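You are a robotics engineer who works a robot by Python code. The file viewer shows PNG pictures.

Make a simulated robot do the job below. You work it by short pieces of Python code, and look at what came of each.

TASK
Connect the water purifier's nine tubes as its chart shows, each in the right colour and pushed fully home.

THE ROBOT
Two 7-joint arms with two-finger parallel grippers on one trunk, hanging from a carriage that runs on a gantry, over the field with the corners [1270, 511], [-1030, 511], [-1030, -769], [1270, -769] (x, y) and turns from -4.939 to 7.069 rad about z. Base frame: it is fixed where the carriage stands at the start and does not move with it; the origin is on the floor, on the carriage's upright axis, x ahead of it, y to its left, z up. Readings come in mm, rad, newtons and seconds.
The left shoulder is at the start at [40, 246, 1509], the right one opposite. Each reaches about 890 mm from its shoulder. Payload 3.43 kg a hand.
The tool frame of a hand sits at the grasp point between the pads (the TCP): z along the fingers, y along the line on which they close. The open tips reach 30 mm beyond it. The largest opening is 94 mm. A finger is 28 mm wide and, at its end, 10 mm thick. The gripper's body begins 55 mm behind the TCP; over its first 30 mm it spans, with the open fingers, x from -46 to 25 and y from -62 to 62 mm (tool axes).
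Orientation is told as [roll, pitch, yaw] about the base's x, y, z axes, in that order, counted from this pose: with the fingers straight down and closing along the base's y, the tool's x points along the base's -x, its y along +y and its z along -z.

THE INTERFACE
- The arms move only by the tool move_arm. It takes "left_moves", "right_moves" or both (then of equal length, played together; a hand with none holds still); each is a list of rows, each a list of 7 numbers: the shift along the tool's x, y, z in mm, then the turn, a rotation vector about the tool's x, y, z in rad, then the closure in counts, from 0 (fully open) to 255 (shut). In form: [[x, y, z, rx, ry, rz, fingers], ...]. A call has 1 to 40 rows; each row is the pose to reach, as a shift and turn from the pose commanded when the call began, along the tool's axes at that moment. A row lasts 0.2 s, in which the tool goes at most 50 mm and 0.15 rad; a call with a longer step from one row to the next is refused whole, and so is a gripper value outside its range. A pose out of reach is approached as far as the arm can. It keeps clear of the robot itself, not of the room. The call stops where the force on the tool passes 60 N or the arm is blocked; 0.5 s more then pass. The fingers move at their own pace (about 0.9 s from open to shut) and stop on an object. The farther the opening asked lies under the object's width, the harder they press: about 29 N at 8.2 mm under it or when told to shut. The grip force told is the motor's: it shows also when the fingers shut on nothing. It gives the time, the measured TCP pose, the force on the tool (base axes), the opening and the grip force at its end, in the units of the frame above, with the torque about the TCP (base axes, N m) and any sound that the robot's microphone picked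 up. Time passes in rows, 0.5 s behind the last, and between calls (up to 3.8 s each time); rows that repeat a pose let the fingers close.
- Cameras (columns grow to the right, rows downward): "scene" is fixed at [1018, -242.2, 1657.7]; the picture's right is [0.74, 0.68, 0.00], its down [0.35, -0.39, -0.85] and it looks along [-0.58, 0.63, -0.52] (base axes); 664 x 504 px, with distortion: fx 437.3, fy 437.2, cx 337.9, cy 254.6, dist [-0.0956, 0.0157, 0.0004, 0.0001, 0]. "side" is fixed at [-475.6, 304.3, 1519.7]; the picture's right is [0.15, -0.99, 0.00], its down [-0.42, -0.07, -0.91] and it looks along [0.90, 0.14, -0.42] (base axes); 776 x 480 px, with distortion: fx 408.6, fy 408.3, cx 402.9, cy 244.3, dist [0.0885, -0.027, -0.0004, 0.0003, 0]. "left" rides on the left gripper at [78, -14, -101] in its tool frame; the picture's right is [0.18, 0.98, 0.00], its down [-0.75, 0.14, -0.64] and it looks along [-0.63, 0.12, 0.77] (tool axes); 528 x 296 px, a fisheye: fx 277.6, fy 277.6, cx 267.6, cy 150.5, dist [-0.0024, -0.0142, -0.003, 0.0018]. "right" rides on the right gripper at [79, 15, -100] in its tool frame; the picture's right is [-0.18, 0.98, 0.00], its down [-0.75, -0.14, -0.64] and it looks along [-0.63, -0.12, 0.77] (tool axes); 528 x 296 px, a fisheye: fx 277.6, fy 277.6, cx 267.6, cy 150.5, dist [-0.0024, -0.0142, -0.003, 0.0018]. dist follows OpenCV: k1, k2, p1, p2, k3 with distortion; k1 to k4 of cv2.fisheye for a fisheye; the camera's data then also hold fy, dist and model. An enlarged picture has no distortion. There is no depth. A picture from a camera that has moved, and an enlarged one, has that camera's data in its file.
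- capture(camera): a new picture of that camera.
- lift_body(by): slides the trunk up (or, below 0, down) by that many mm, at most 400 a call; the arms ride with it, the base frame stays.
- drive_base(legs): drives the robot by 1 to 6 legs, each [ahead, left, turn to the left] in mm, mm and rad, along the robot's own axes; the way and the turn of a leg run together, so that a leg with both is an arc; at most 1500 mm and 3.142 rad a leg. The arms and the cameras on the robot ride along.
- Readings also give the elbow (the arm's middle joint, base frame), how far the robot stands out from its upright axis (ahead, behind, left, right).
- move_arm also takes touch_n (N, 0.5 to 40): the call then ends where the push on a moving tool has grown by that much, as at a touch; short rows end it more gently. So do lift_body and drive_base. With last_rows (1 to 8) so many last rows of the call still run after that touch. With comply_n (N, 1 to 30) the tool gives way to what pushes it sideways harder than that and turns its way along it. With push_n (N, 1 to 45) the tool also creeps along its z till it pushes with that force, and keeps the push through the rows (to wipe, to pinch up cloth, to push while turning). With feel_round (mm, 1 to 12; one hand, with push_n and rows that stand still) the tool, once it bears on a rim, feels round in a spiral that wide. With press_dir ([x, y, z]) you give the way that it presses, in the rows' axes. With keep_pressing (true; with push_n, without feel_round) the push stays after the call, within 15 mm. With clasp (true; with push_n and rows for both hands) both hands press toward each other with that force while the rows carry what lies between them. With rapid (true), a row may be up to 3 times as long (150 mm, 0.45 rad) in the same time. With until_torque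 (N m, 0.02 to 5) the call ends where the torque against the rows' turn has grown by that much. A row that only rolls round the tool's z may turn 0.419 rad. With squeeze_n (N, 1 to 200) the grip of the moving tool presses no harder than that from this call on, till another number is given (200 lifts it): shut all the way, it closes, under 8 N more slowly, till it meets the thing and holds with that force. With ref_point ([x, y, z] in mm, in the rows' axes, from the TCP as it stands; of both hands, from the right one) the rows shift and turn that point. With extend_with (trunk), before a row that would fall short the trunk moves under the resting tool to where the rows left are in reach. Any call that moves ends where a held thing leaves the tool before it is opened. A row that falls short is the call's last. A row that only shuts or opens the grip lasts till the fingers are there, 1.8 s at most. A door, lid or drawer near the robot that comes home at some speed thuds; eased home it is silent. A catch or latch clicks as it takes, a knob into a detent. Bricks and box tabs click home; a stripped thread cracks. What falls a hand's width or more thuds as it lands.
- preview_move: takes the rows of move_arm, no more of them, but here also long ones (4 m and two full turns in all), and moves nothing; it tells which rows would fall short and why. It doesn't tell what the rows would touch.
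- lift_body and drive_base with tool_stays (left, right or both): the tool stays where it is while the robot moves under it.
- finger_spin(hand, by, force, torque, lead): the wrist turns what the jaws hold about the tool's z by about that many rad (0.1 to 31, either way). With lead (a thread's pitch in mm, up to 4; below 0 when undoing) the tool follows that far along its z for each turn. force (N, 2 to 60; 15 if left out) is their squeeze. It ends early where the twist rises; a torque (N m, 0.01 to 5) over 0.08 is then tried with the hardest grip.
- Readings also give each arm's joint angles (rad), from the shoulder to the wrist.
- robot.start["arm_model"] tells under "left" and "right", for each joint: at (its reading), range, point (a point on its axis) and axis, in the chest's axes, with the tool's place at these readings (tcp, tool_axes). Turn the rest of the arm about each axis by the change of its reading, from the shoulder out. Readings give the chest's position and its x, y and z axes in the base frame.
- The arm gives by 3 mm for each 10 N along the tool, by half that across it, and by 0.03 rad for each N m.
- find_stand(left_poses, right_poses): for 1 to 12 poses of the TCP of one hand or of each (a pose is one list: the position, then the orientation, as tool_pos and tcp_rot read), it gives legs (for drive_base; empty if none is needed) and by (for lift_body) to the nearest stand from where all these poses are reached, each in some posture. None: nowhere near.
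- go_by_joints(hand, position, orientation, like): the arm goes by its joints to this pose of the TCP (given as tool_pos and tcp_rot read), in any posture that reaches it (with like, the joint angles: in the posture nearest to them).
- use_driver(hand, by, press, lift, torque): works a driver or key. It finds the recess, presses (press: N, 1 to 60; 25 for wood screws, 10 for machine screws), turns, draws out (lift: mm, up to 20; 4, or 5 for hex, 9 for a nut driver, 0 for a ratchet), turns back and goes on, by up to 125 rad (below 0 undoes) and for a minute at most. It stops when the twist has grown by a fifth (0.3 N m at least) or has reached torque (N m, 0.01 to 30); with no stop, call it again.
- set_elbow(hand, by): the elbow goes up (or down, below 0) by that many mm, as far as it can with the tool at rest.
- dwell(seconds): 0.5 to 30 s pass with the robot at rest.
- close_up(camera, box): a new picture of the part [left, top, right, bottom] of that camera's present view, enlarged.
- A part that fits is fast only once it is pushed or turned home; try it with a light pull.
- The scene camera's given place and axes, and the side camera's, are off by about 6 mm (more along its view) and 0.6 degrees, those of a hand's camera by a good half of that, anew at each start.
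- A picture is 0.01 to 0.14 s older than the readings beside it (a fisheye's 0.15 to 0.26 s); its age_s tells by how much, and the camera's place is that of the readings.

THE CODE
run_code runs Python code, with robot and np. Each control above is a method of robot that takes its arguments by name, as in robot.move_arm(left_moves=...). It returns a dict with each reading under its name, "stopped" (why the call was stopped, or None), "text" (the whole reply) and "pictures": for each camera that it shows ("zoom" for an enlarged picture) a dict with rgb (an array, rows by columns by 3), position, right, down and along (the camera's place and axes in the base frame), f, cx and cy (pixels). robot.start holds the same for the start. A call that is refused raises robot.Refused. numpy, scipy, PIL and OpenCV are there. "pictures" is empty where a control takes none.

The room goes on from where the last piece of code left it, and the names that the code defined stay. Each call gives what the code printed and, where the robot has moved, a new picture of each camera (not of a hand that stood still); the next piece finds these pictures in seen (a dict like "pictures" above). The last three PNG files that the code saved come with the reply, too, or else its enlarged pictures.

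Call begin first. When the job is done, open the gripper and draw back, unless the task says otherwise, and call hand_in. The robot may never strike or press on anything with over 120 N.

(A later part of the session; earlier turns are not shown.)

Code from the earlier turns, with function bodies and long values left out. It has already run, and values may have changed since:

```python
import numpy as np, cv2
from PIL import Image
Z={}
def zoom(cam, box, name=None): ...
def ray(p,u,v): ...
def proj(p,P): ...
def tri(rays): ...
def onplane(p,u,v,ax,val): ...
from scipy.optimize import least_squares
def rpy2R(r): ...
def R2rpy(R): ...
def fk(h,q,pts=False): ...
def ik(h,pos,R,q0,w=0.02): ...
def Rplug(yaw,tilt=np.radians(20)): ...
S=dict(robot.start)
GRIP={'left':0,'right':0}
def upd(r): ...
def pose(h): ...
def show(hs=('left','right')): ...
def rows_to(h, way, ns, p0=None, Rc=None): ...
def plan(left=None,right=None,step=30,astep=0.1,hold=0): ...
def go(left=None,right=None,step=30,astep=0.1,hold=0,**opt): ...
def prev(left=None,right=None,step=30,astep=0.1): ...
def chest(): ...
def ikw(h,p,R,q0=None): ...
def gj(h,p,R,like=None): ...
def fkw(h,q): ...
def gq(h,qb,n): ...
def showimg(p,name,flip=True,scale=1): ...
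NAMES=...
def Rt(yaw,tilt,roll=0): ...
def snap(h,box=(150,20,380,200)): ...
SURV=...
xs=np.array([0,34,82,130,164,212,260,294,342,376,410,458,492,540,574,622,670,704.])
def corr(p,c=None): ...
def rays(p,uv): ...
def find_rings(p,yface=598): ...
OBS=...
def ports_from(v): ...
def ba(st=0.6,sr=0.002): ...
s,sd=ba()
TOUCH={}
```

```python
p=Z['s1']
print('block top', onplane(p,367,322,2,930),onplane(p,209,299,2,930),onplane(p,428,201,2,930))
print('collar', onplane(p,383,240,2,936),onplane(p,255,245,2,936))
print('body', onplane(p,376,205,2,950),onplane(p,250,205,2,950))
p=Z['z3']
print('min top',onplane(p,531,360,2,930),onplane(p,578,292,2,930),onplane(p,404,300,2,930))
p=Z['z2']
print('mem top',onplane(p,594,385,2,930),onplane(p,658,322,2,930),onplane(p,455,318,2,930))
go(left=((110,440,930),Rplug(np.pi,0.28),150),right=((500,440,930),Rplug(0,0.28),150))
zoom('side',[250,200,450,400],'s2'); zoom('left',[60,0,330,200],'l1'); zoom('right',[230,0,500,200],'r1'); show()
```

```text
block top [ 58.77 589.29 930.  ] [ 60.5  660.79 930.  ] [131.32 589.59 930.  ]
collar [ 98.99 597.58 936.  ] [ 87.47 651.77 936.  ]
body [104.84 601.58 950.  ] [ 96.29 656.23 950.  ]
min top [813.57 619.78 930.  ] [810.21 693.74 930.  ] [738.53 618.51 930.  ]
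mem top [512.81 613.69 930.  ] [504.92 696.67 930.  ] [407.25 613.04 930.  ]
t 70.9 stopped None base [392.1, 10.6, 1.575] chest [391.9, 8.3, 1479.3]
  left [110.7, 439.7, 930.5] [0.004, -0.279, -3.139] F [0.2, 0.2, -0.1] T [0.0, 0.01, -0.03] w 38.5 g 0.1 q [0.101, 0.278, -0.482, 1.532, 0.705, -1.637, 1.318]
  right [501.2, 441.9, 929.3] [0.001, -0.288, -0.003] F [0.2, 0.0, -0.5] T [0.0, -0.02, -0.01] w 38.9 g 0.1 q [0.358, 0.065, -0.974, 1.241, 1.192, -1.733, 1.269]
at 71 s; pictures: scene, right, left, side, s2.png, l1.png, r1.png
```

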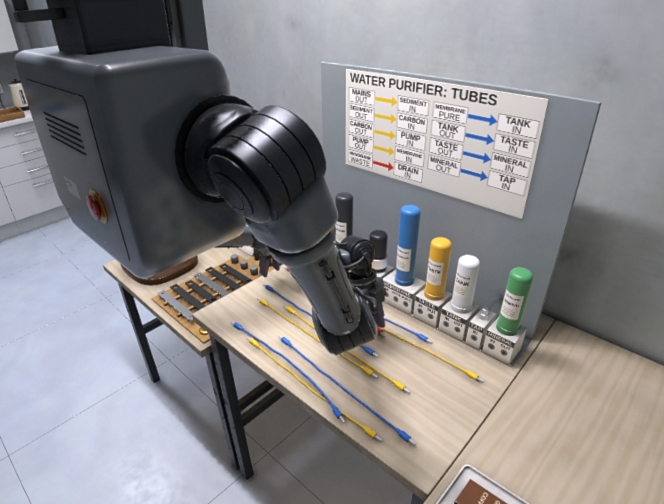

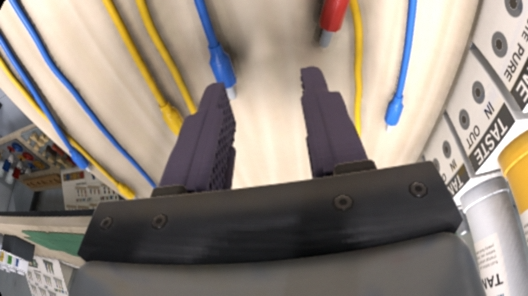

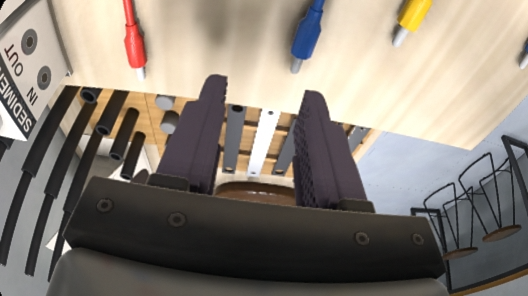

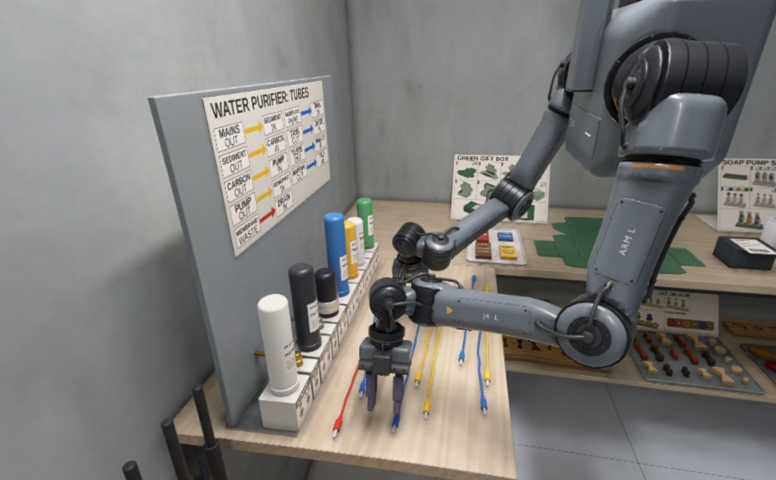

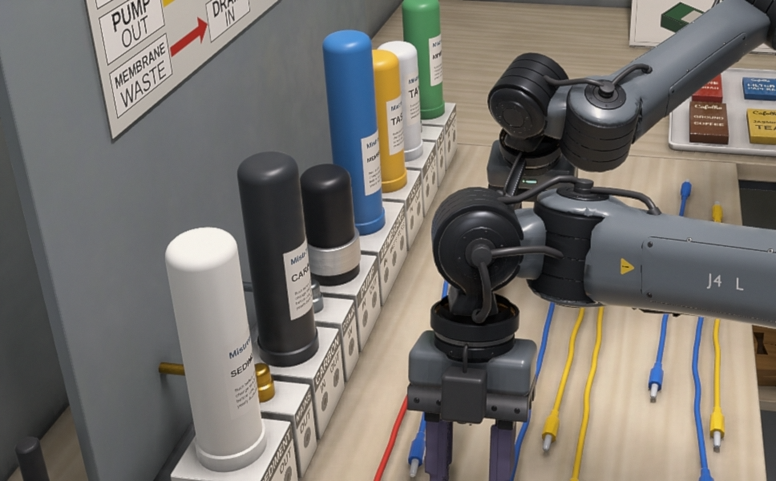

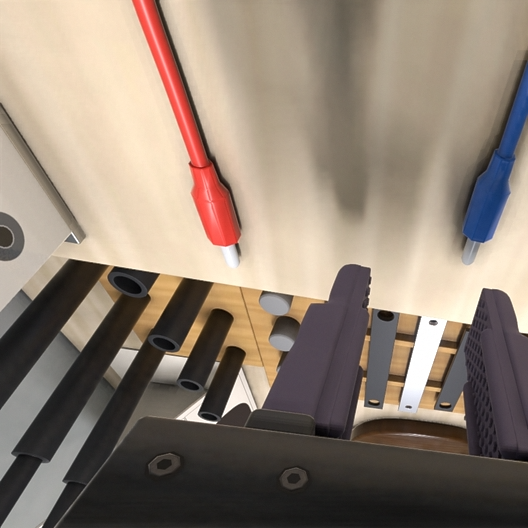

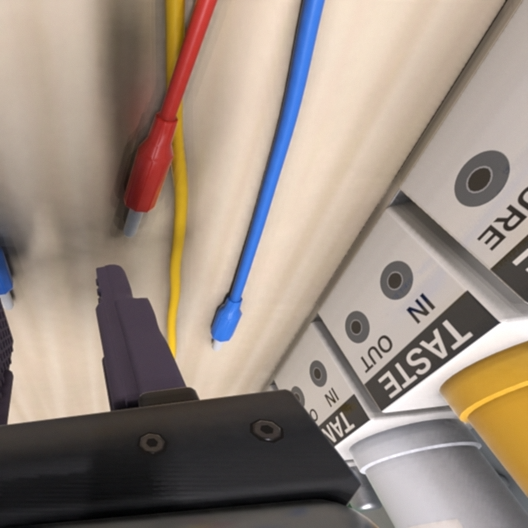

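```python
from PIL import ImageDraw
TILT=0.30; ZT=850.; 
def rect(p,c,ex,ey,w,h,res=8):
    # image of the plane through c; ex to the right, ey up
    q=corr(p) if 'hand' in p else p
    a=(np.arange(int(w*res))+0.5)/res-w/2; b=h/2-(np.arange(int(h*res))+0.5)/res
    A,B=np.meshgrid(a,b); P=np.array(c,float)+A[...,None]*np.array(ex,float)+B[...,None]*np.array(ey,float)
    uv=proj(q,P.reshape(-1,3)).reshape(len(b),len(a),2).astype(np.float32)
    return cv2.remap(p['rgb'],uv[...,0],uv[...,1],cv2.INTER_CUBIC)
def gridim(im,w,h,res,step=5,c=(0,0)):
    im=Image.fromarray(im); d=ImageDraw.Draw(im,'RGBA')
    for x in np.arange(np.ceil((c[0]-w/2)/step)*step,c[0]+w/2,step):
        u=(x-c[0]+w/2)*res; d.line([(u,0),(u,h*res)],fill=(0,0,0,70)); 
        if x%(2*step)==0: d.text((u+1,0),str(int(x)),fill=(0,0,0,255))
    for y in np.arange(np.ceil((c[1]-h/2)/step)*step,c[1]+h/2,step):
        v=(h/2-(y-c[1]))*res; d.line([(0,v),(w*res,v)],fill=(0,0,0,70))
        if y%(2*step)==0: d.text((0,v),str(int(y)),fill=(0,0,0,255))
    return np.array(im)
def top(p,x,y,w=80,h=40,res=10,z=856.5,step=5):
    return gridim(rect(p,(x,y,z),(1,0,0),(0,1,0),w,h,res),w,h,res,step,(x,y))
def lookat(h,P,size=70):
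    # zoom of hand camera h around world point P; size in raw pixels
    p,R=pose(h); c=NOM[h]
    q={'position':p+R@c[0],'right':R@c[1],'down':R@c[2],'along':R@c[3],'f':277.6,'fy':277.6,'cx':267.6,'cy':150.5,'dist':np.array([-0.0024,-0.0142,-0.003,0.0018]),'model':'fisheye','hand':h}
    u,v=proj(corr(q),P)[0]
    u=np.clip(u,size/2,528-size/2); v=np.clip(v,size/2,296-size/2)
    return snap(h,[int(u-size/2),int(v-size/2),int(u+size/2),int(v+size/2)])
NOM={}
for h in ('left','right'):
    L=[]
    for p in SURV:
        if p['hand']==h:
            t,R=p['tool']; L.append([R.T@(p['position']-t),R.T@p['right'],R.T@p['down'],R.T@p['along']])
    NOM[h]=np.mean(L,0); print(h,NOM[h],np.std(L,0)[0])
Z['l2']['hand']='left'
a=top(Z['l2'],185,503); b=top(SURV[22],80,527); c=top(SURV[1],765,508); d=top(SURV[15],600,543)
Image.fromarray(np.vstack([np.hstack([a,b]),np.hstack([c,d])])).save('m.png')
```

```text
left [[  76.53  -14.19 -101.6 ]
 [   0.18    0.98    0.  ]
 [  -0.75    0.14   -0.64]
 [  -0.63    0.12    0.77]] [0.94 0.48 0.82]
right [[ 78.49  13.59 -98.97]
 [ -0.18   0.98   0.  ]
 [ -0.75  -0.14  -0.64]
 [ -0.63  -0.12   0.77]] [0.9  0.94 0.57]
at 71 s; pictures: m.png
```

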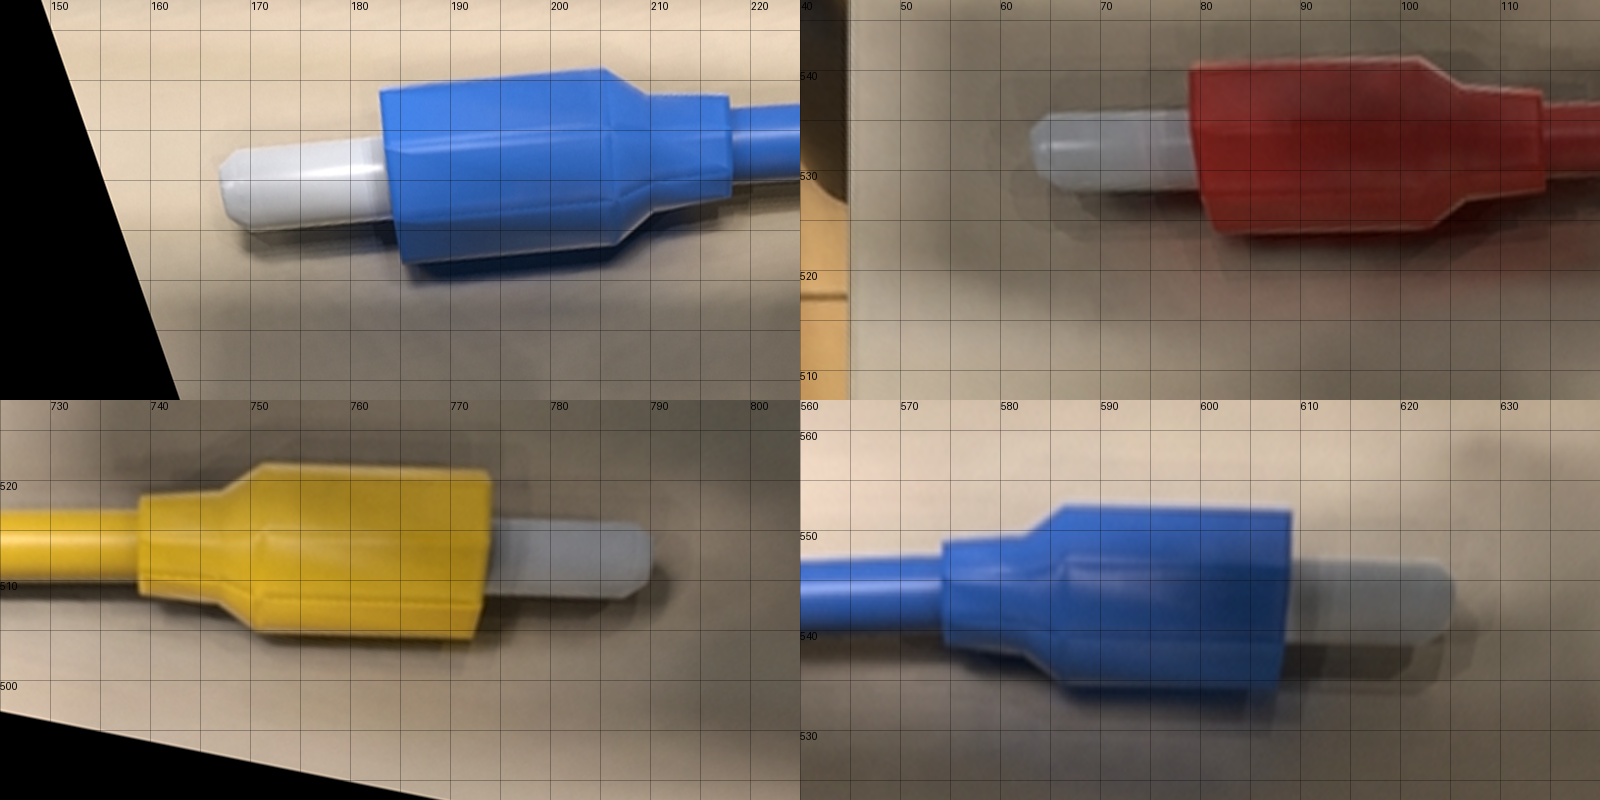

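```python
def cmask(rgb,col):
    hsv=cv2.cvtColor(cv2.GaussianBlur(rgb,(0,0),0.8),cv2.COLOR_RGB2HSV).astype(int); H,Sa,V=hsv[...,0],hsv[...,1],hsv[...,2]
    if col=='r': m=((H<7)|(H>168))&(Sa>115)&(V>45)
    if col=='b': m=(H>98)&(H<120)&(Sa>105)&(V>45)
    if col=='y': m=(H>18)&(H<34)&(Sa>135)&(V>70)
    m=cv2.morphologyEx(m.astype(np.uint8),cv2.MORPH_CLOSE,np.ones((5,5),np.uint8))
    return cv2.morphologyEx(m,cv2.MORPH_OPEN,np.ones((3,3),np.uint8))
def prof(rs): return np.array([[0,0],[0,rs],[-22,rs],[-26,4.6],[-34,4.2],[-34,3.0],[-80,3.0]],float)
def sdf2(s,r,rs):
    V=prof(rs); d=np.full(s.shape,1e9)
    for a,b in zip(V[:-1],V[1:]):
        e=b-a; t=np.clip(((s-a[0])*e[0]+(r-a[1])*e[1])/(e@e),0,1)
        d=np.minimum(d,np.hypot(s-a[0]-t*e[0],r-a[1]-t*e[1]))
    rr=np.interp(s,[-80,-34.001,-34,-26,-22,0],[3,3,4.2,4.6,rs,rs])
    return np.where((s<0)&(r<rr),-d,d)
def dirv(yaw,pit=0): return np.array([np.cos(yaw)*np.cos(pit),np.sin(yaw)*np.cos(pit),np.sin(pit)])
def raydist(o,D,P,f,rs):
    t0=(P-f*20-o)@D.T; T=t0[:,None]+np.linspace(-32,32,129)[None]
    X=o+D[:,None,:]*T[...,None]-P; s=X@f; r=np.linalg.norm(X-s[...,None]*f,axis=2)
    d=sdf2(s,r,rs); i=d.argmin(1); k=np.arange(len(D)); return d[k,i],s[k,i]
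def fitplug(ps,col,P,yaw,pit=0,free=False,search=True):
    data=[]
    for p in ps:
        q=corr(p); m=cmask(p['rgb'],col)
        cs,_=cv2.findContours(m,cv2.RETR_EXTERNAL,cv2.CHAIN_APPROX_NONE)
        uv=np.vstack([c[:,0] for c in cs if len(c)>40]).astype(float)
        uv=uv[(uv>2).all(1)&(uv<525).all(1)][::3]
        data.append((q,rays(q,uv),uv,m))
    P=np.array(P,float)
    if search:  # coarse: template match in the rectified top view
        q,_,_,m=data[0]; best=(-1e9,)
        pp=dict(ps[0]); pp['rgb']=(m*255).astype(np.uint8)
        for dy in np.arange(-0.3,0.31,0.1):
            f=dirv(yaw+dy); l=np.array([-f[1],f[0],0]); im=rect(pp,P-f*15,f,l,90,60,2).astype(np.float32)/255
            t=np.full((44,100),-1.,np.float32); t[:,:]=-0.7
            sx=(np.arange(100)+0.5)/2-40; ly=(np.arange(44)+0.5)/2-11; A,B=np.meshgrid(sx,ly)
            t[sdf2(A-1.5,np.abs(B),7)<0]=1
            res=cv2.matchTemplate(im,t,cv2.TM_CCORR); _,mx,_,loc=cv2.minMaxLoc(res)
            if mx>best[0]: best=(mx,P-f*15+f*(loc[0]/2+40-45)+l*(30-loc[1]/2-11),yaw+dy)
        P,yaw=best[1],best[2]
    v=np.r_[P,yaw,pit,6.9]; idx=[0,1,2,3,4,5] if free else [0,1,3,5]
    for tol in (5,3,1.5,1.0):
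        sel=[]
        for q,D,uv,m in data:
            d,s_=raydist(q['position'],D,v[:3],dirv(v[3],v[4]),v[5]); k=(np.abs(d)<tol)&(s_>-40); sel.append((q['position'],D[k]))
        def f(w):
            u=v.copy(); u[idx]=w
            return np.r_[np.concatenate([raydist(o,D,u[:3],dirv(u[3],u[4]),u[5])[0] for o,D in sel]),(u[5]-6.9)*3]
        s_=least_squares(f,v[idx],loss='soft_l1',f_scale=0.3,x_scale=np.array([1,1,1,.05,.05,1])[idx],diff_step=None,max_nfev=25); v[idx]=s_.x
    return v,float(np.sqrt(np.mean(s_.fun**2))),len(s_.fun)
def overlay(p,P,f,rs=6.9,flip=True,extra=()):
    q=corr(p) if 'hand' in p else p; im=p['rgb'].copy()
    a=np.cross(f,[0,0,1.]); a/=np.linalg.norm(a); b=np.cross(f,a); th=np.linspace(0,2*np.pi,25)
    for s_,r in [(17,1.9),(15,3.25),(0,rs),(-22,rs),(-34,4.2)]:
        uv=proj(q,P+f*s_+r*(np.cos(th)[:,None]*a+np.sin(th)[:,None]*b))
        cv2.polylines(im,[np.round(uv*16).astype(np.int32)],True,(0,255,0),1,cv2.LINE_AA,4)
    for X in extra:
        u=proj(q,X)[0]; cv2.drawMarker(im,(int(round(u[0])),int(round(u[1]))),(255,0,255),cv2.MARKER_CROSS,12,1)
    return np.ascontiguousarray(im[::-1,::-1]) if flip else im
def save(ims,name='m',cols=None):
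    ims=[cv2.resize(i,(int(i.shape[1]*528/i.shape[0]),528)) if i.shape[0]!=528 else i for i in ims]
    if cols: 
        while len(ims)%cols: ims.append(np.zeros_like(ims[0]))
        m=np.vstack([np.hstack(ims[i:i+cols]) for i in range(0,len(ims),cols)])
    else: m=np.hstack(ims)
    Image.fromarray(m).save(name+'.png')
PL=np.array([80,532,856.5]); PR=np.array([495,487,858.])
a1=lookat('left',PL+[10,0,0],90); b1=lookat('right',PR,90)
go(left=((100,520,925),Rplug(np.pi,TILT),150),right=((470,490,925),Rplug(-0.2,TILT),150),hold=2)
a2=lookat('left',PL+[10,0,0],100); b2=lookat('right',PR-[10,0,0],100)
vl=fitplug([a2],'r',PL,np.pi); print(vl)
print(fitplug([a1],'r',PL,np.pi))
print(fitplug([a2,a1,SURV[22]],'r',PL,np.pi,free=True))
vr=fitplug([b2,b1,SURV[21]],'r',PR,-0.25,free=True); print(vr)
vl=vl[0]; vr=vr[0]
save([overlay(a2,vl[:3],dirv(*vl[3:5])),overlay(b2,vr[:3],dirv(*vr[3:5])),overlay(b1,vr[:3],dirv(*vr[3:5]))]); show()
```

```text
(array([ 82.97, 531.17, 856.5 ,   3.17,   0.  ,   6.59]), 0.19830968509052374, 228)
(array([ 83.35, 529.08, 856.5 ,   3.16,   0.  ,   7.28]), 0.4354803763482172, 216)
(array([ 80.46, 531.19, 853.88,   3.17,   0.03,   6.8 ]), 0.31851171763959113, 435)
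(array([499.4 , 485.03, 858.61,  -0.27,  -0.03,   6.38]), 0.42827132193065043, 429)
t 72.4 stopped None base [392.1, 10.7, 1.575] chest [391.8, 8.4, 1479.3]
  left [98.3, 520.5, 924.1] [-0.003, -0.299, 3.138] F [0.0, -0.1, 0.4] T [0.03, 0.04, -0.01] w 38.5 g 0.0 q [0.305, 0.161, -0.387, 1.213, 0.609, -1.524, 1.278]
  right [471.8, 490.2, 924.1] [0.001, -0.298, -0.202] F [0.2, -0.1, 0.1] T [-0.01, -0.02, 0.0] w 38.9 g 0.1 q [0.468, -0.176, -0.745, 0.878, 1.089, -1.585, 1.403]
at 72 s; pictures: scene, right, left, side, m.png
```

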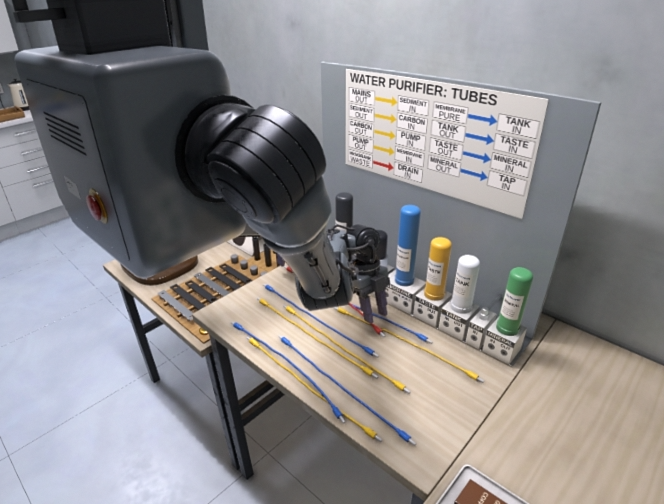

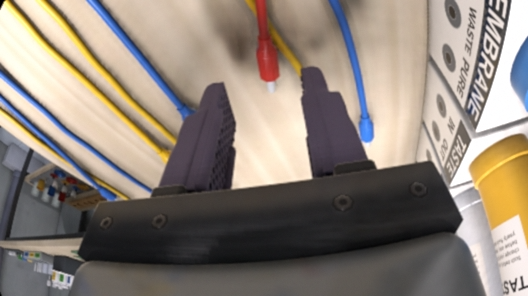

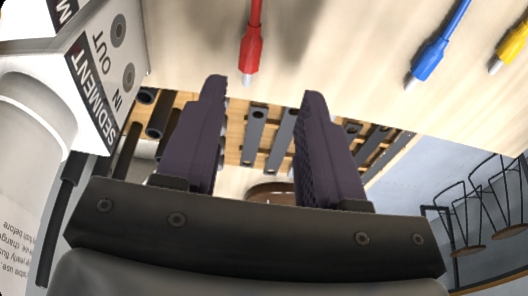

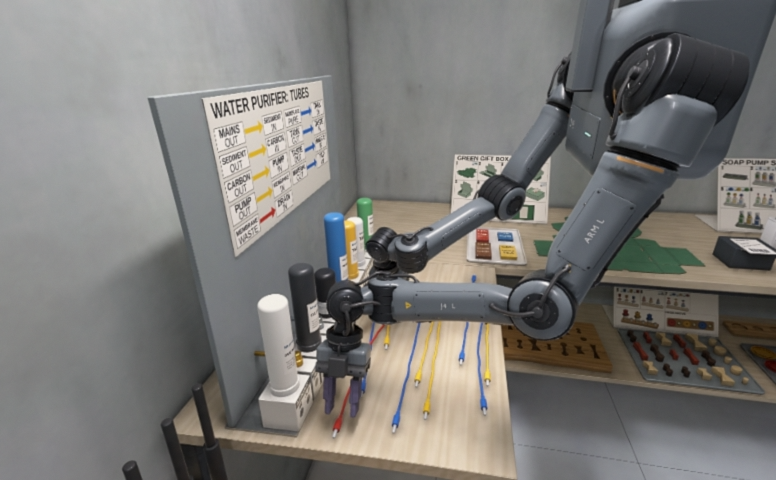

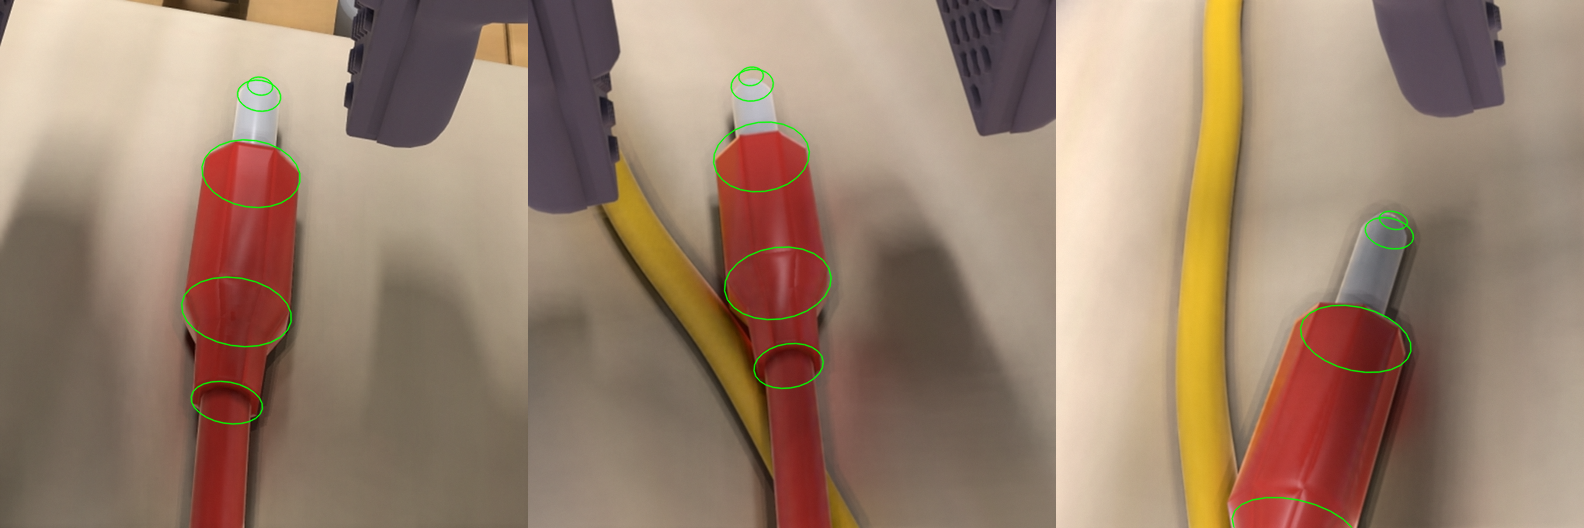

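```python
def W(mm): return int(round(np.clip(255*(1-mm/94.0),0,255)))
f=dirv(vr[3]); c=vr[:3]-f*11
Rv=Rplug(vr[3],0.03)
go(right=((c[0],c[1],905),Rv,W(24)),hold=2)
r=go(right=((c[0],c[1],887.8),Rv),step=2,touch_n=4); show(['right'])
b=lookat('right',c,110)
go(right=(None,None,255),hold=4); show(['right'])
b2=lookat('right',c,110)
save([overlay(b,vr[:3],f),overlay(b2,vr[:3],f)])
```

```text
t 76.5 stopped None base [392.1, 10.7, 1.575] chest [391.8, 8.4, 1479.5]
  right [488.7, 487.5, 887.9] [-0.003, -0.03, -0.269] F [-1.4, -0.1, -0.2] T [-0.02, 0.01, 0.01] w 23.6 g 0.1 q [0.258, -0.183, -0.332, 1.108, 0.672, -1.398, 1.548]
t 78.1 stopped None base [392.1, 10.7, 1.575] chest [391.8, 8.5, 1479.5]
  right [489.3, 487.4, 887.2] [0.002, -0.024, -0.269] F [-0.7, 0.3, 0.1] T [-0.02, -0.01, -0.01] w 12.1 g 29.3 q [0.253, -0.187, -0.321, 1.114, 0.667, -1.388, 1.545]
at 78 s; pictures: scene, right, side, m.png
```

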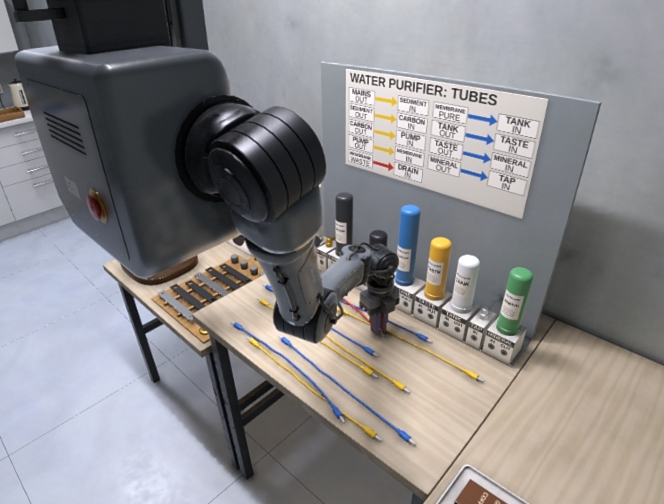

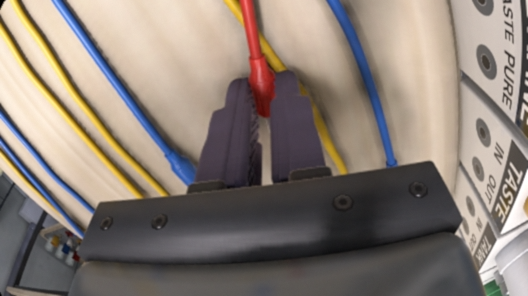

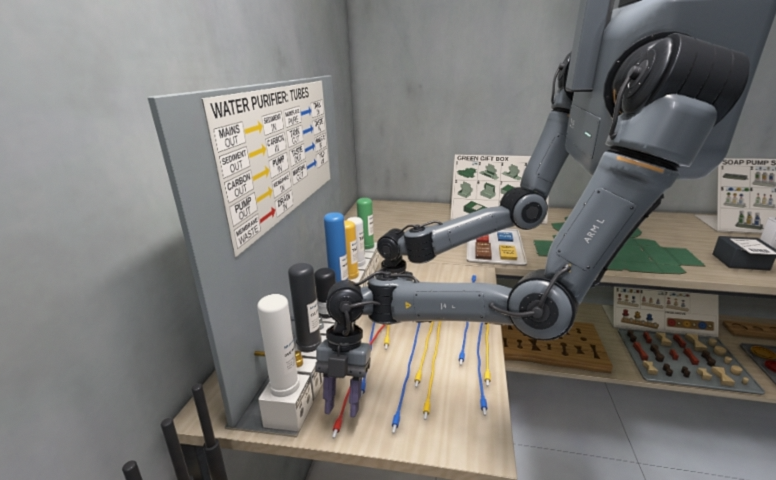

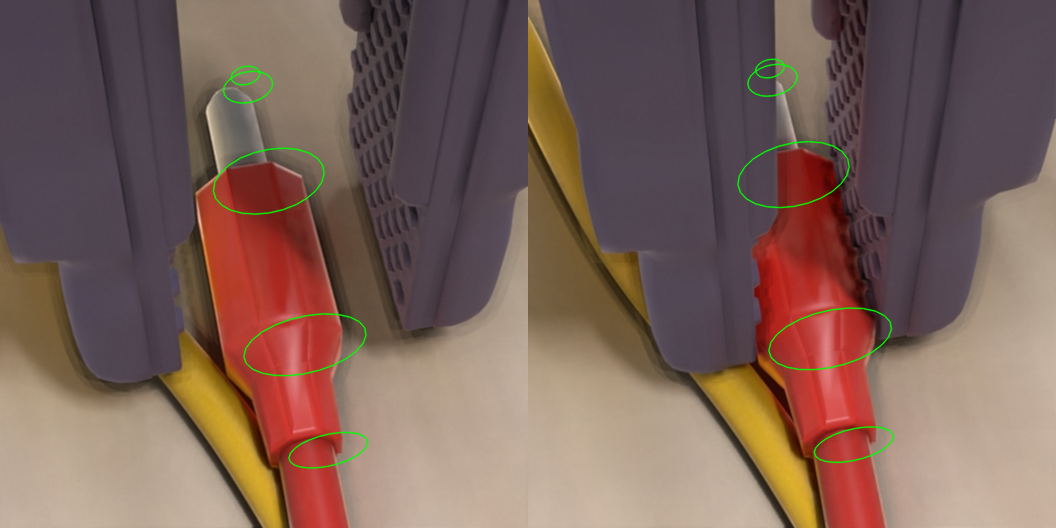

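```python
p,R=pose('right'); Rn=Rplug(-0.3,0.03)
go(right=[((p[0],p[1],905),Rv),((482,448,905),Rn),((482,448,886.5),Rn)],step=8,hold=1); show(['right'])
go(right=(None,None,W(26)),hold=4)
go(right=[((482,448,920),Rn),((462,452,925),Rplug(-0.3,TILT),W(34))],step=10,hold=2)
b=lookat('right',np.array([485,447,857.]),110); a=lookat('left',vl[:3]+[10,0,0],100)
vr,e,n=fitplug([b],'r',[492,445,856.5],-0.3); print(vr,e,n)
vl,e,n=fitplug([a],'r',vl[:3],np.pi); print(vl,e,n)
save([overlay(a,vl[:3],dirv(*vl[3:5])),overlay(b,vr[:3],dirv(*vr[3:5]))])
```

```text
t 80.9 stopped None base [392.1, 10.6, 1.575] chest [392.0, 8.4, 1479.6]
  right [483.8, 447.3, 885.9] [0.0, -0.032, -0.305] F [1.3, -0.4, 1.0] T [-0.02, 0.0, -0.04] w 12.1 g 29.1 q [0.154, -0.155, -0.417, 1.239, 0.768, -1.426, 1.553]
[499.17 460.3  856.5   -0.24   0.     6.75] 0.24975182892942874 170
[ 86.53 560.12 856.5    3.08   0.     6.76] 0.2918328343301545 234
at 85 s; pictures: scene, right, side, m.png
```

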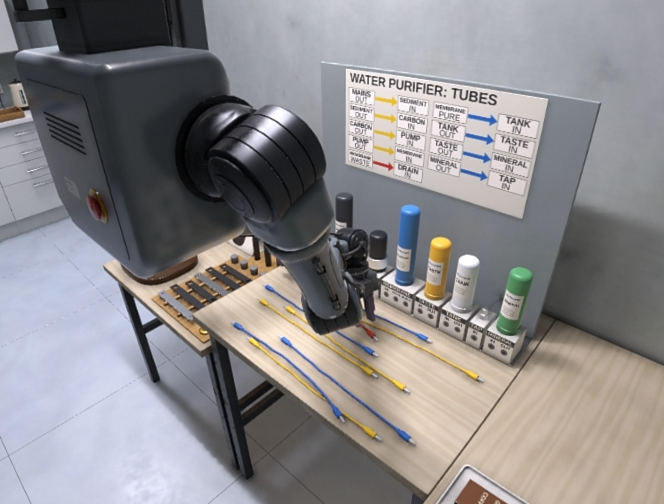

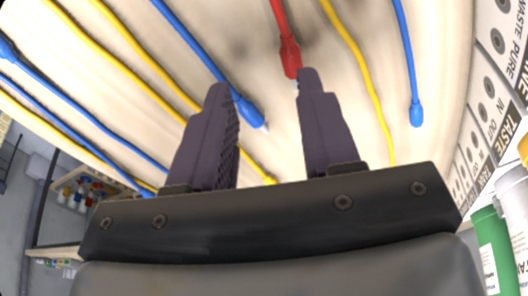

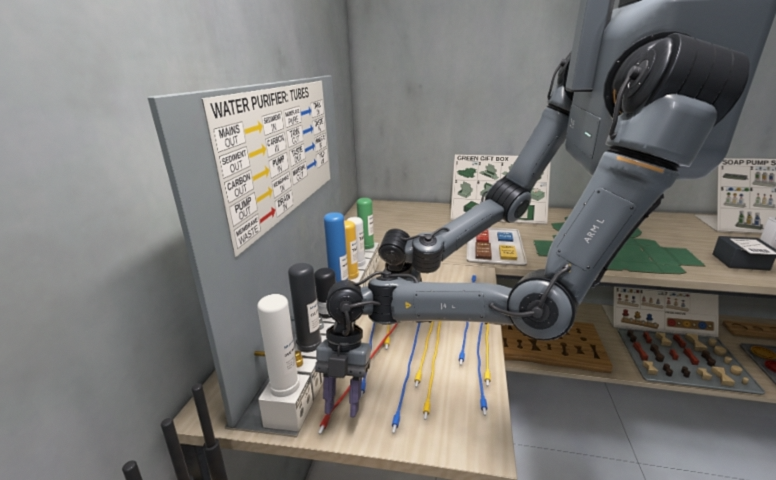

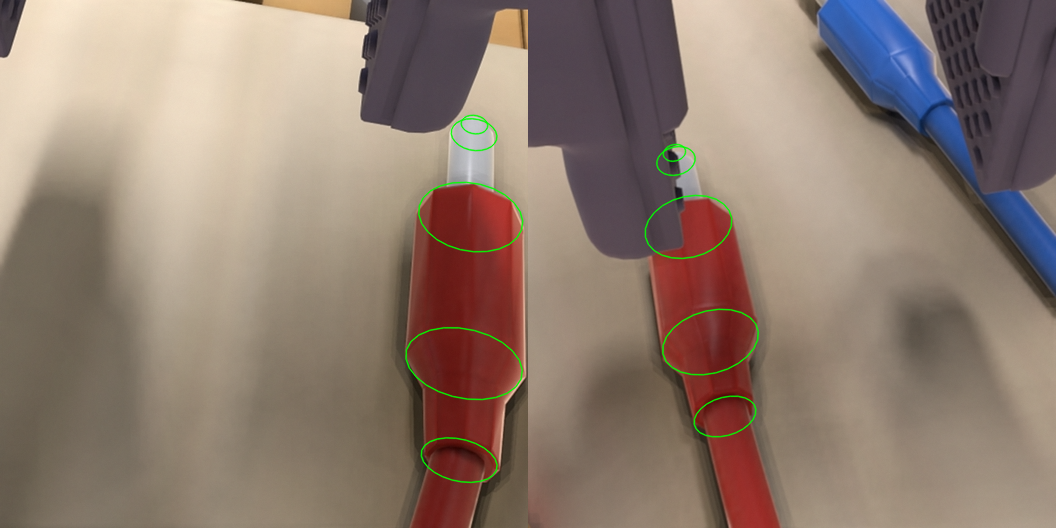

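```python
FW=25.0; ZTOUCH=882.3; ZAX=856.6
def retool(p,t=None,R=None):
    # same picture, its camera placed from the tool reading
    h=p['hand']; q=dict(p)
    if t is None: t,R=p['tool']
    c=NOM[h]; q['position']=t+R@c[0]; q['right']=R@c[1]; q['down']=R@c[2]; q['along']=R@c[3]; q['tool']=(t,R); return q
HELD={}
def see_plug(h,col,P,yaw,size=110,z=ZAX):
    P=np.array([P[0],P[1],z]); p=retool(lookat(h,P-dirv(yaw)*10,size))
    v,e,n=fitplug([p],col,P,yaw); print(' plug',h,v,'rms %.2f n %d'%(e,n)); return v,overlay(p,v[:3],dirv(v[3]))
def hover(h,v,z=912,op=30):
    t=v[:3]-dirv(v[3])*FW; return ((t[0],t[1],z),Rplug(v[3],TILT),W(op))
def quiet_go(**k):
    import io,contextlib
    with contextlib.redirect_stdout(io.StringIO()): return go(**k)
def descend(h,col,v,op=26):
    t,R,g=hover(h,v,op=op)
    go(**{h:((t[0],t[1],889),R,g)},step=6,hold=1)
    p,_=pose(h)
    r=quiet_go(**{h:((t[0],t[1],878),R)},step=1.0,touch_n=3)
    p,Rm=pose(h); print(' touch',h,p,'F',S[h+'_ft_force'],'stop',bool(r['stopped']))
    v2,im=see_plug(h,col,v,v[3],z=p[2]-ZTOUCH+ZAX)
    f=dirv(v2[3]); l=np.array([-f[1],f[0],0]); d=v2[:3]-p
    ya=np.arctan2(-Rm[1,0],-Rm[0,0])
    print(' rel fwd %.1f lat %.1f dyaw %.3f'%(d@f,d@l,(v2[3]-ya+np.pi)%(2*np.pi)-np.pi))
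    HELD[h]={'fwd':float(d@f),'dz':ZAX-ZTOUCH,'lat':float(d@l)}
    return v2,im
go(right=hover('right',vr),hold=2)
vr,i1=see_plug('right','r',vr,vr[3])
vr,i2=descend('right','r',vr)
save([i1,i2])
```

```text
plug right [497.12 459.08 856.6   -0.23   0.     6.87] rms 0.22 n 204
 touch right [473.8 464.7 882.8] F [0.2, -0.6, 0.0] stop True
 plug right [496.92 459.62 857.1   -0.24   0.     6.64] rms 0.30 n 216
 rel fwd 23.7 lat 0.5 dyaw -0.010
at 89 s; pictures: scene, right, side, m.png
```

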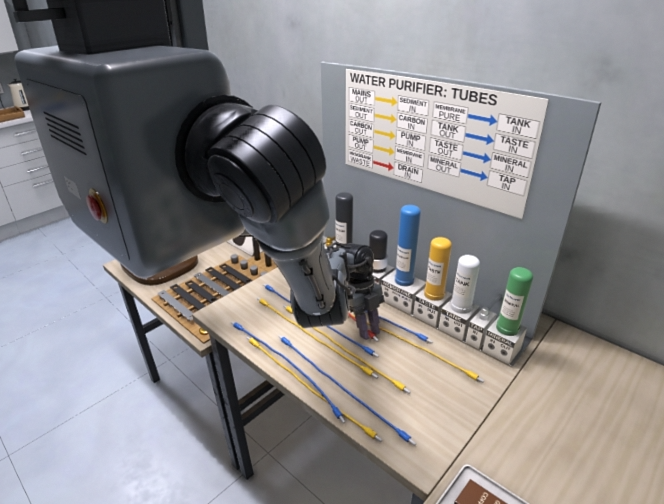

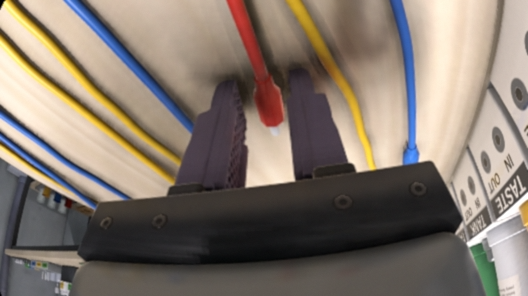

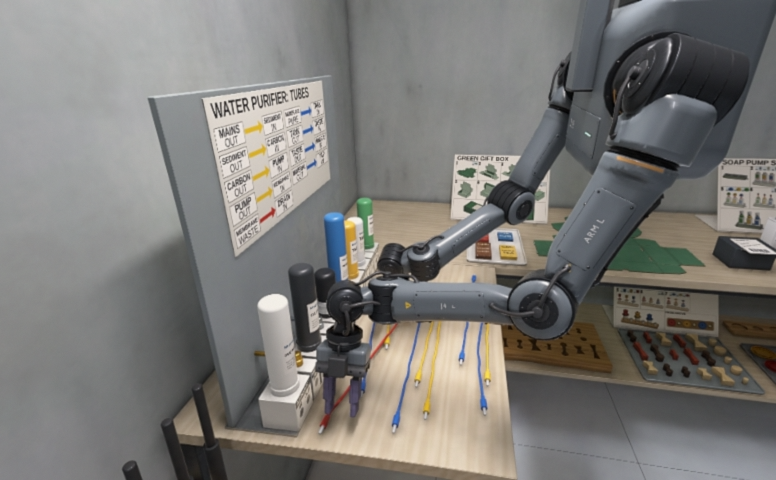

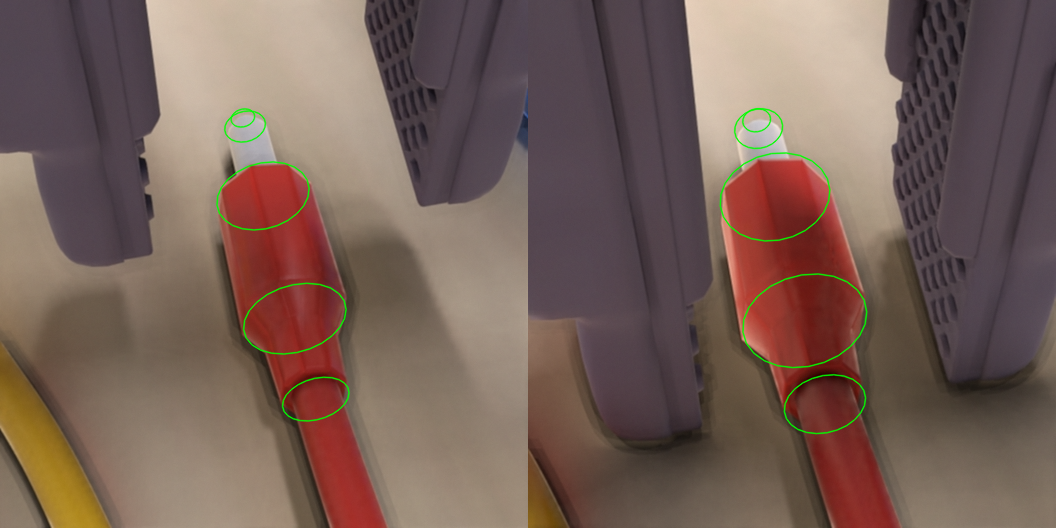

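```python
def nudge(h,d,dR=None,g=None,n=1,hold=0,**opt):
    p,R=pose(h); g=GRIP[h] if g is None else g; GRIP[h]=g
    rv=np.zeros(3) if dR is None else R.T@np.array(dR,float)
    rows=[[float(v) for v in np.r_[R.T@np.array(d,float)*i/n,rv*i/n,g]] for i in range(1,n+1)]; rows+=[rows[-1]]*hold
    r=upd(robot.move_arm(**{h+'_moves':rows},**opt))
    if r['stopped']: print('STOPPED',r['stopped'][:150])
    return r
f=dirv(vr[3])
nudge('right',-f*2+[0,0,0.5]); HELD['right']['fwd']+=2; HELD['right']['dz']-=0.5
nudge('right',[0,0,0],g=255,hold=4); show(['right'])
b=lookat('right',vr[:3]-f*5,110)
go(left=((110,470,935),Rplug(np.pi,TILT)))
go(right=[((474,464,900),Rplug(-0.24,TILT)),((485,470,905),Rplug(0.05,TILT))],step=8,astep=0.05,hold=2)
a=lookat('left',[95,510,857],200)
save([a['rgb'][::-1,::-1],overlay(b,vr[:3],f)])
```

```text
t 91.2 stopped None base [392.1, 10.7, 1.575] chest [391.8, 8.5, 1479.5]
  right [470.5, 465.6, 882.3] [0.001, -0.304, -0.238] F [-0.5, 0.8, -0.2] T [0.01, -0.02, -0.02] w 12.3 g 29.2 q [0.377, -0.147, -0.717, 0.909, 0.803, -1.518, 1.714]
at 95 s; pictures: scene, right, left, side, m.png
```

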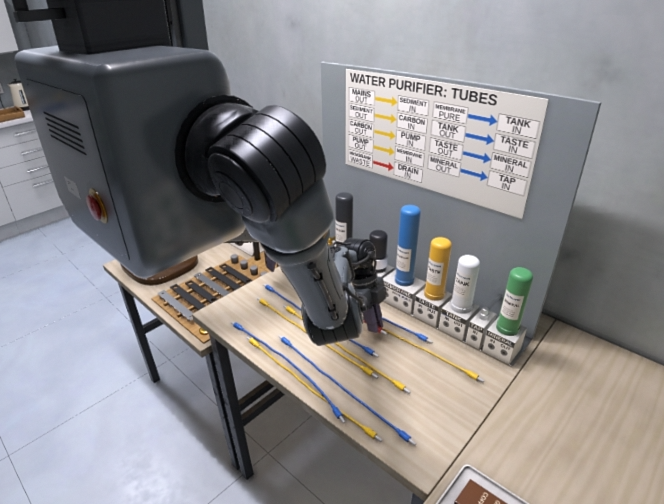

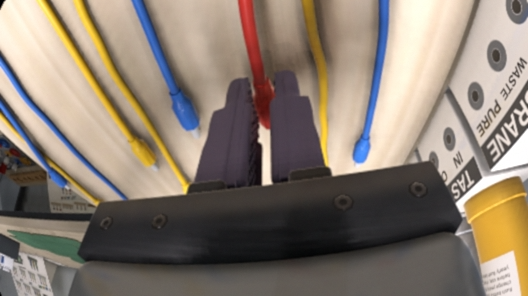

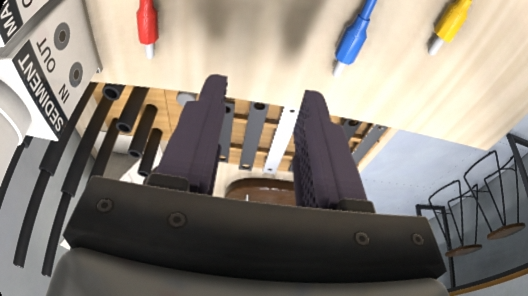

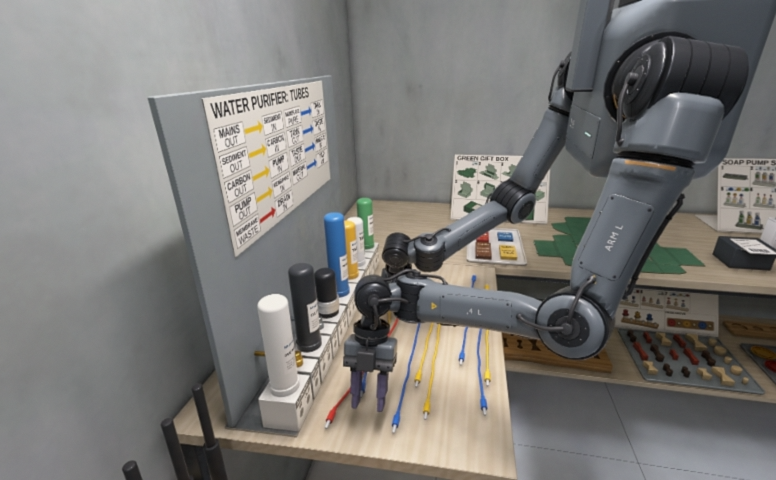

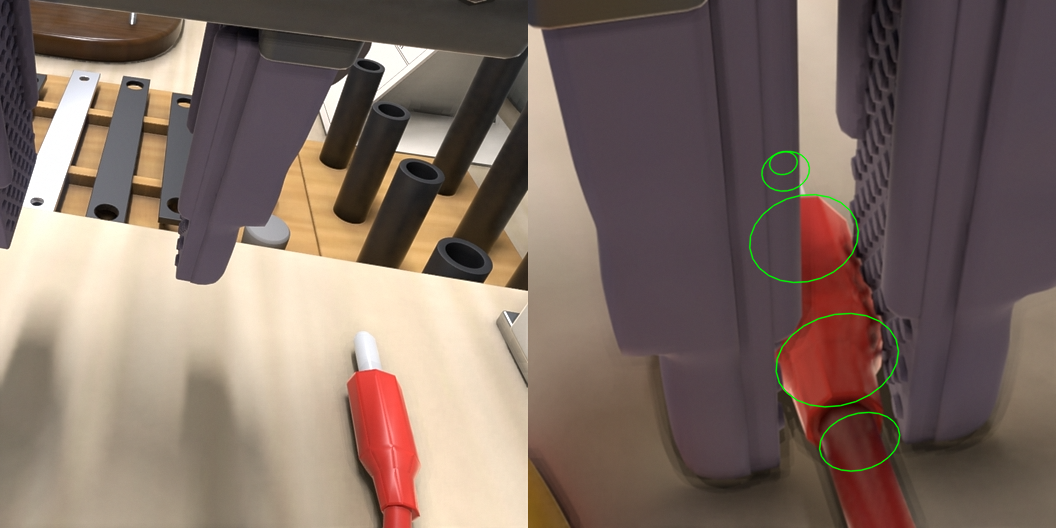

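```python
vl,i0=see_plug('left','r',[97,545],np.pi,130)
go(right=((485,462,925),Rplug(0.25,TILT)),step=8,astep=0.05,hold=2)
vl,i1=see_plug('left','r',[97,530],np.pi,150)
save([i0,i1]); show()
```

```text
plug left [ 97.06 552.01 856.6    3.09   0.     6.75] rms 0.29 n 159
 plug left [104.48 541.86 856.6    3.09   0.     6.6 ] rms 0.16 n 137
t 96.2 stopped None base [392.1, 10.7, 1.575] chest [391.8, 8.4, 1479.5]
  left [108.9, 469.3, 934.9] [-0.006, -0.298, 3.139] F [0.0, 0.2, 0.4] T [-0.03, -0.01, -0.02] w 38.5 g 0.0 q [0.182, 0.251, -0.487, 1.44, 0.7, -1.621, 1.302]
  right [487.3, 460.6, 924.5] [-0.001, -0.302, 0.252] F [-0.3, 0.5, -0.2] T [0.02, -0.02, -0.02] w 12.1 g 29.1 q [0.316, 0.068, -0.881, 1.286, 0.724, -1.621, 1.419]
at 96 s; pictures: scene, right, side, m.png
```

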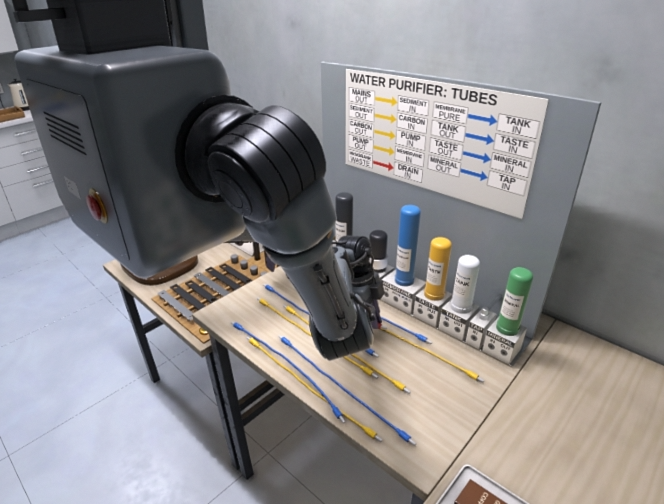

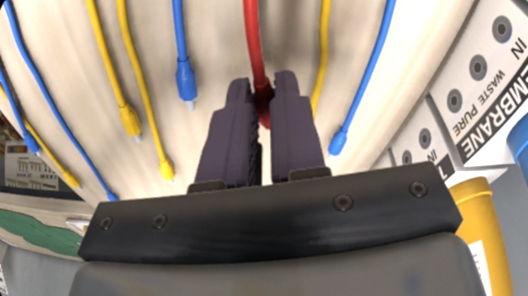

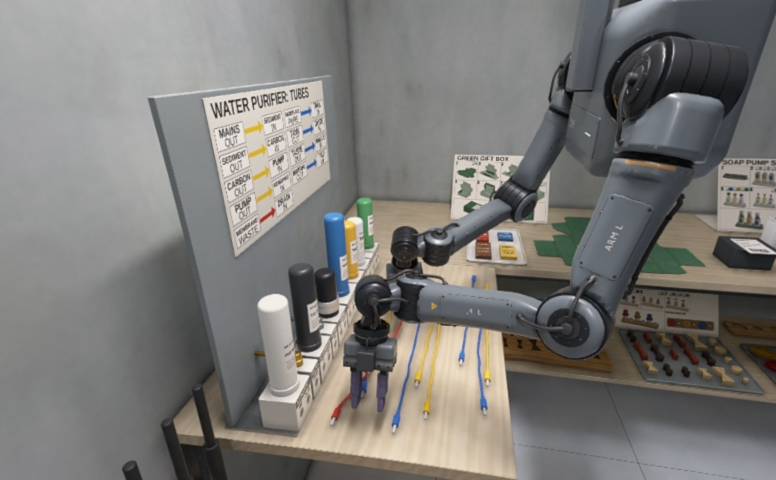

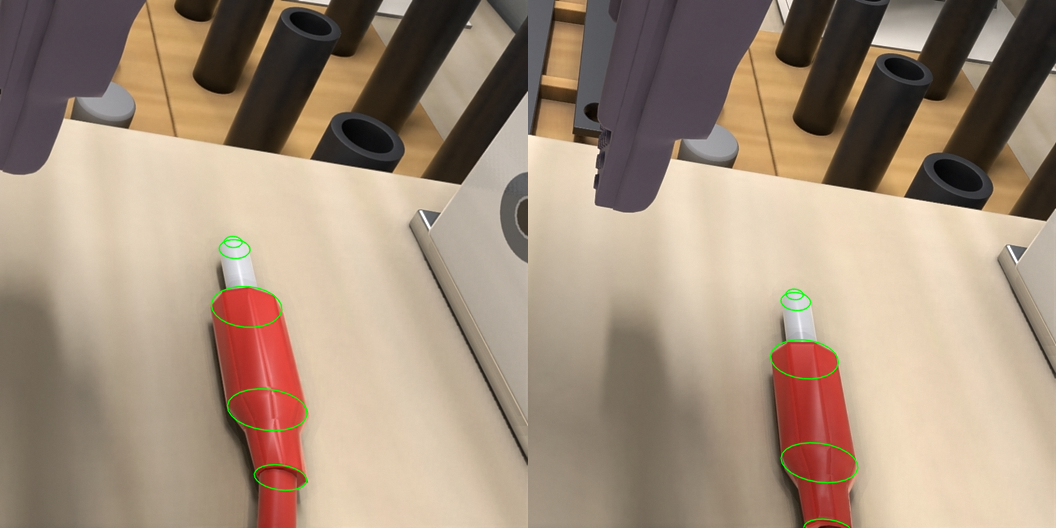

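```python
print(onplane(Z['s2'],408,385,0,105),onplane(Z['s2'],536,385,0,105))
go(right=((478,432,930),Rplug(0.3,TILT)),step=6,astep=0.05,hold=2)
vl,i0=see_plug('left','r',[104,530],np.pi,150)
save([i0]); show()
```

```text
[ 105.    477.55 1006.18] [ 105.    378.63 1019.25]
!! off right [-3.   1.4 -0.6] 0.006
 plug left [110.33 554.17 856.6    3.07   0.     6.69] rms 0.12 n 114
t 98.1 stopped None base [392.1, 10.7, 1.575] chest [391.8, 8.5, 1479.5]
  left [108.8, 469.4, 935.0] [-0.006, -0.298, 3.139] F [-0.6, -0.4, 0.6] T [0.01, 0.01, -0.02] w 38.5 g 0.0 q [0.182, 0.251, -0.487, 1.44, 0.7, -1.621, 1.302]
  right [475.0, 433.4, 929.4] [0.001, -0.299, 0.294] F [-0.3, 0.6, 0.2] T [0.01, 0.01, -0.02] w 12.2 g 29.1 q [0.295, 0.12, -0.981, 1.391, 0.757, -1.67, 1.442]
at 98 s; pictures: scene, right, side, m.png
```

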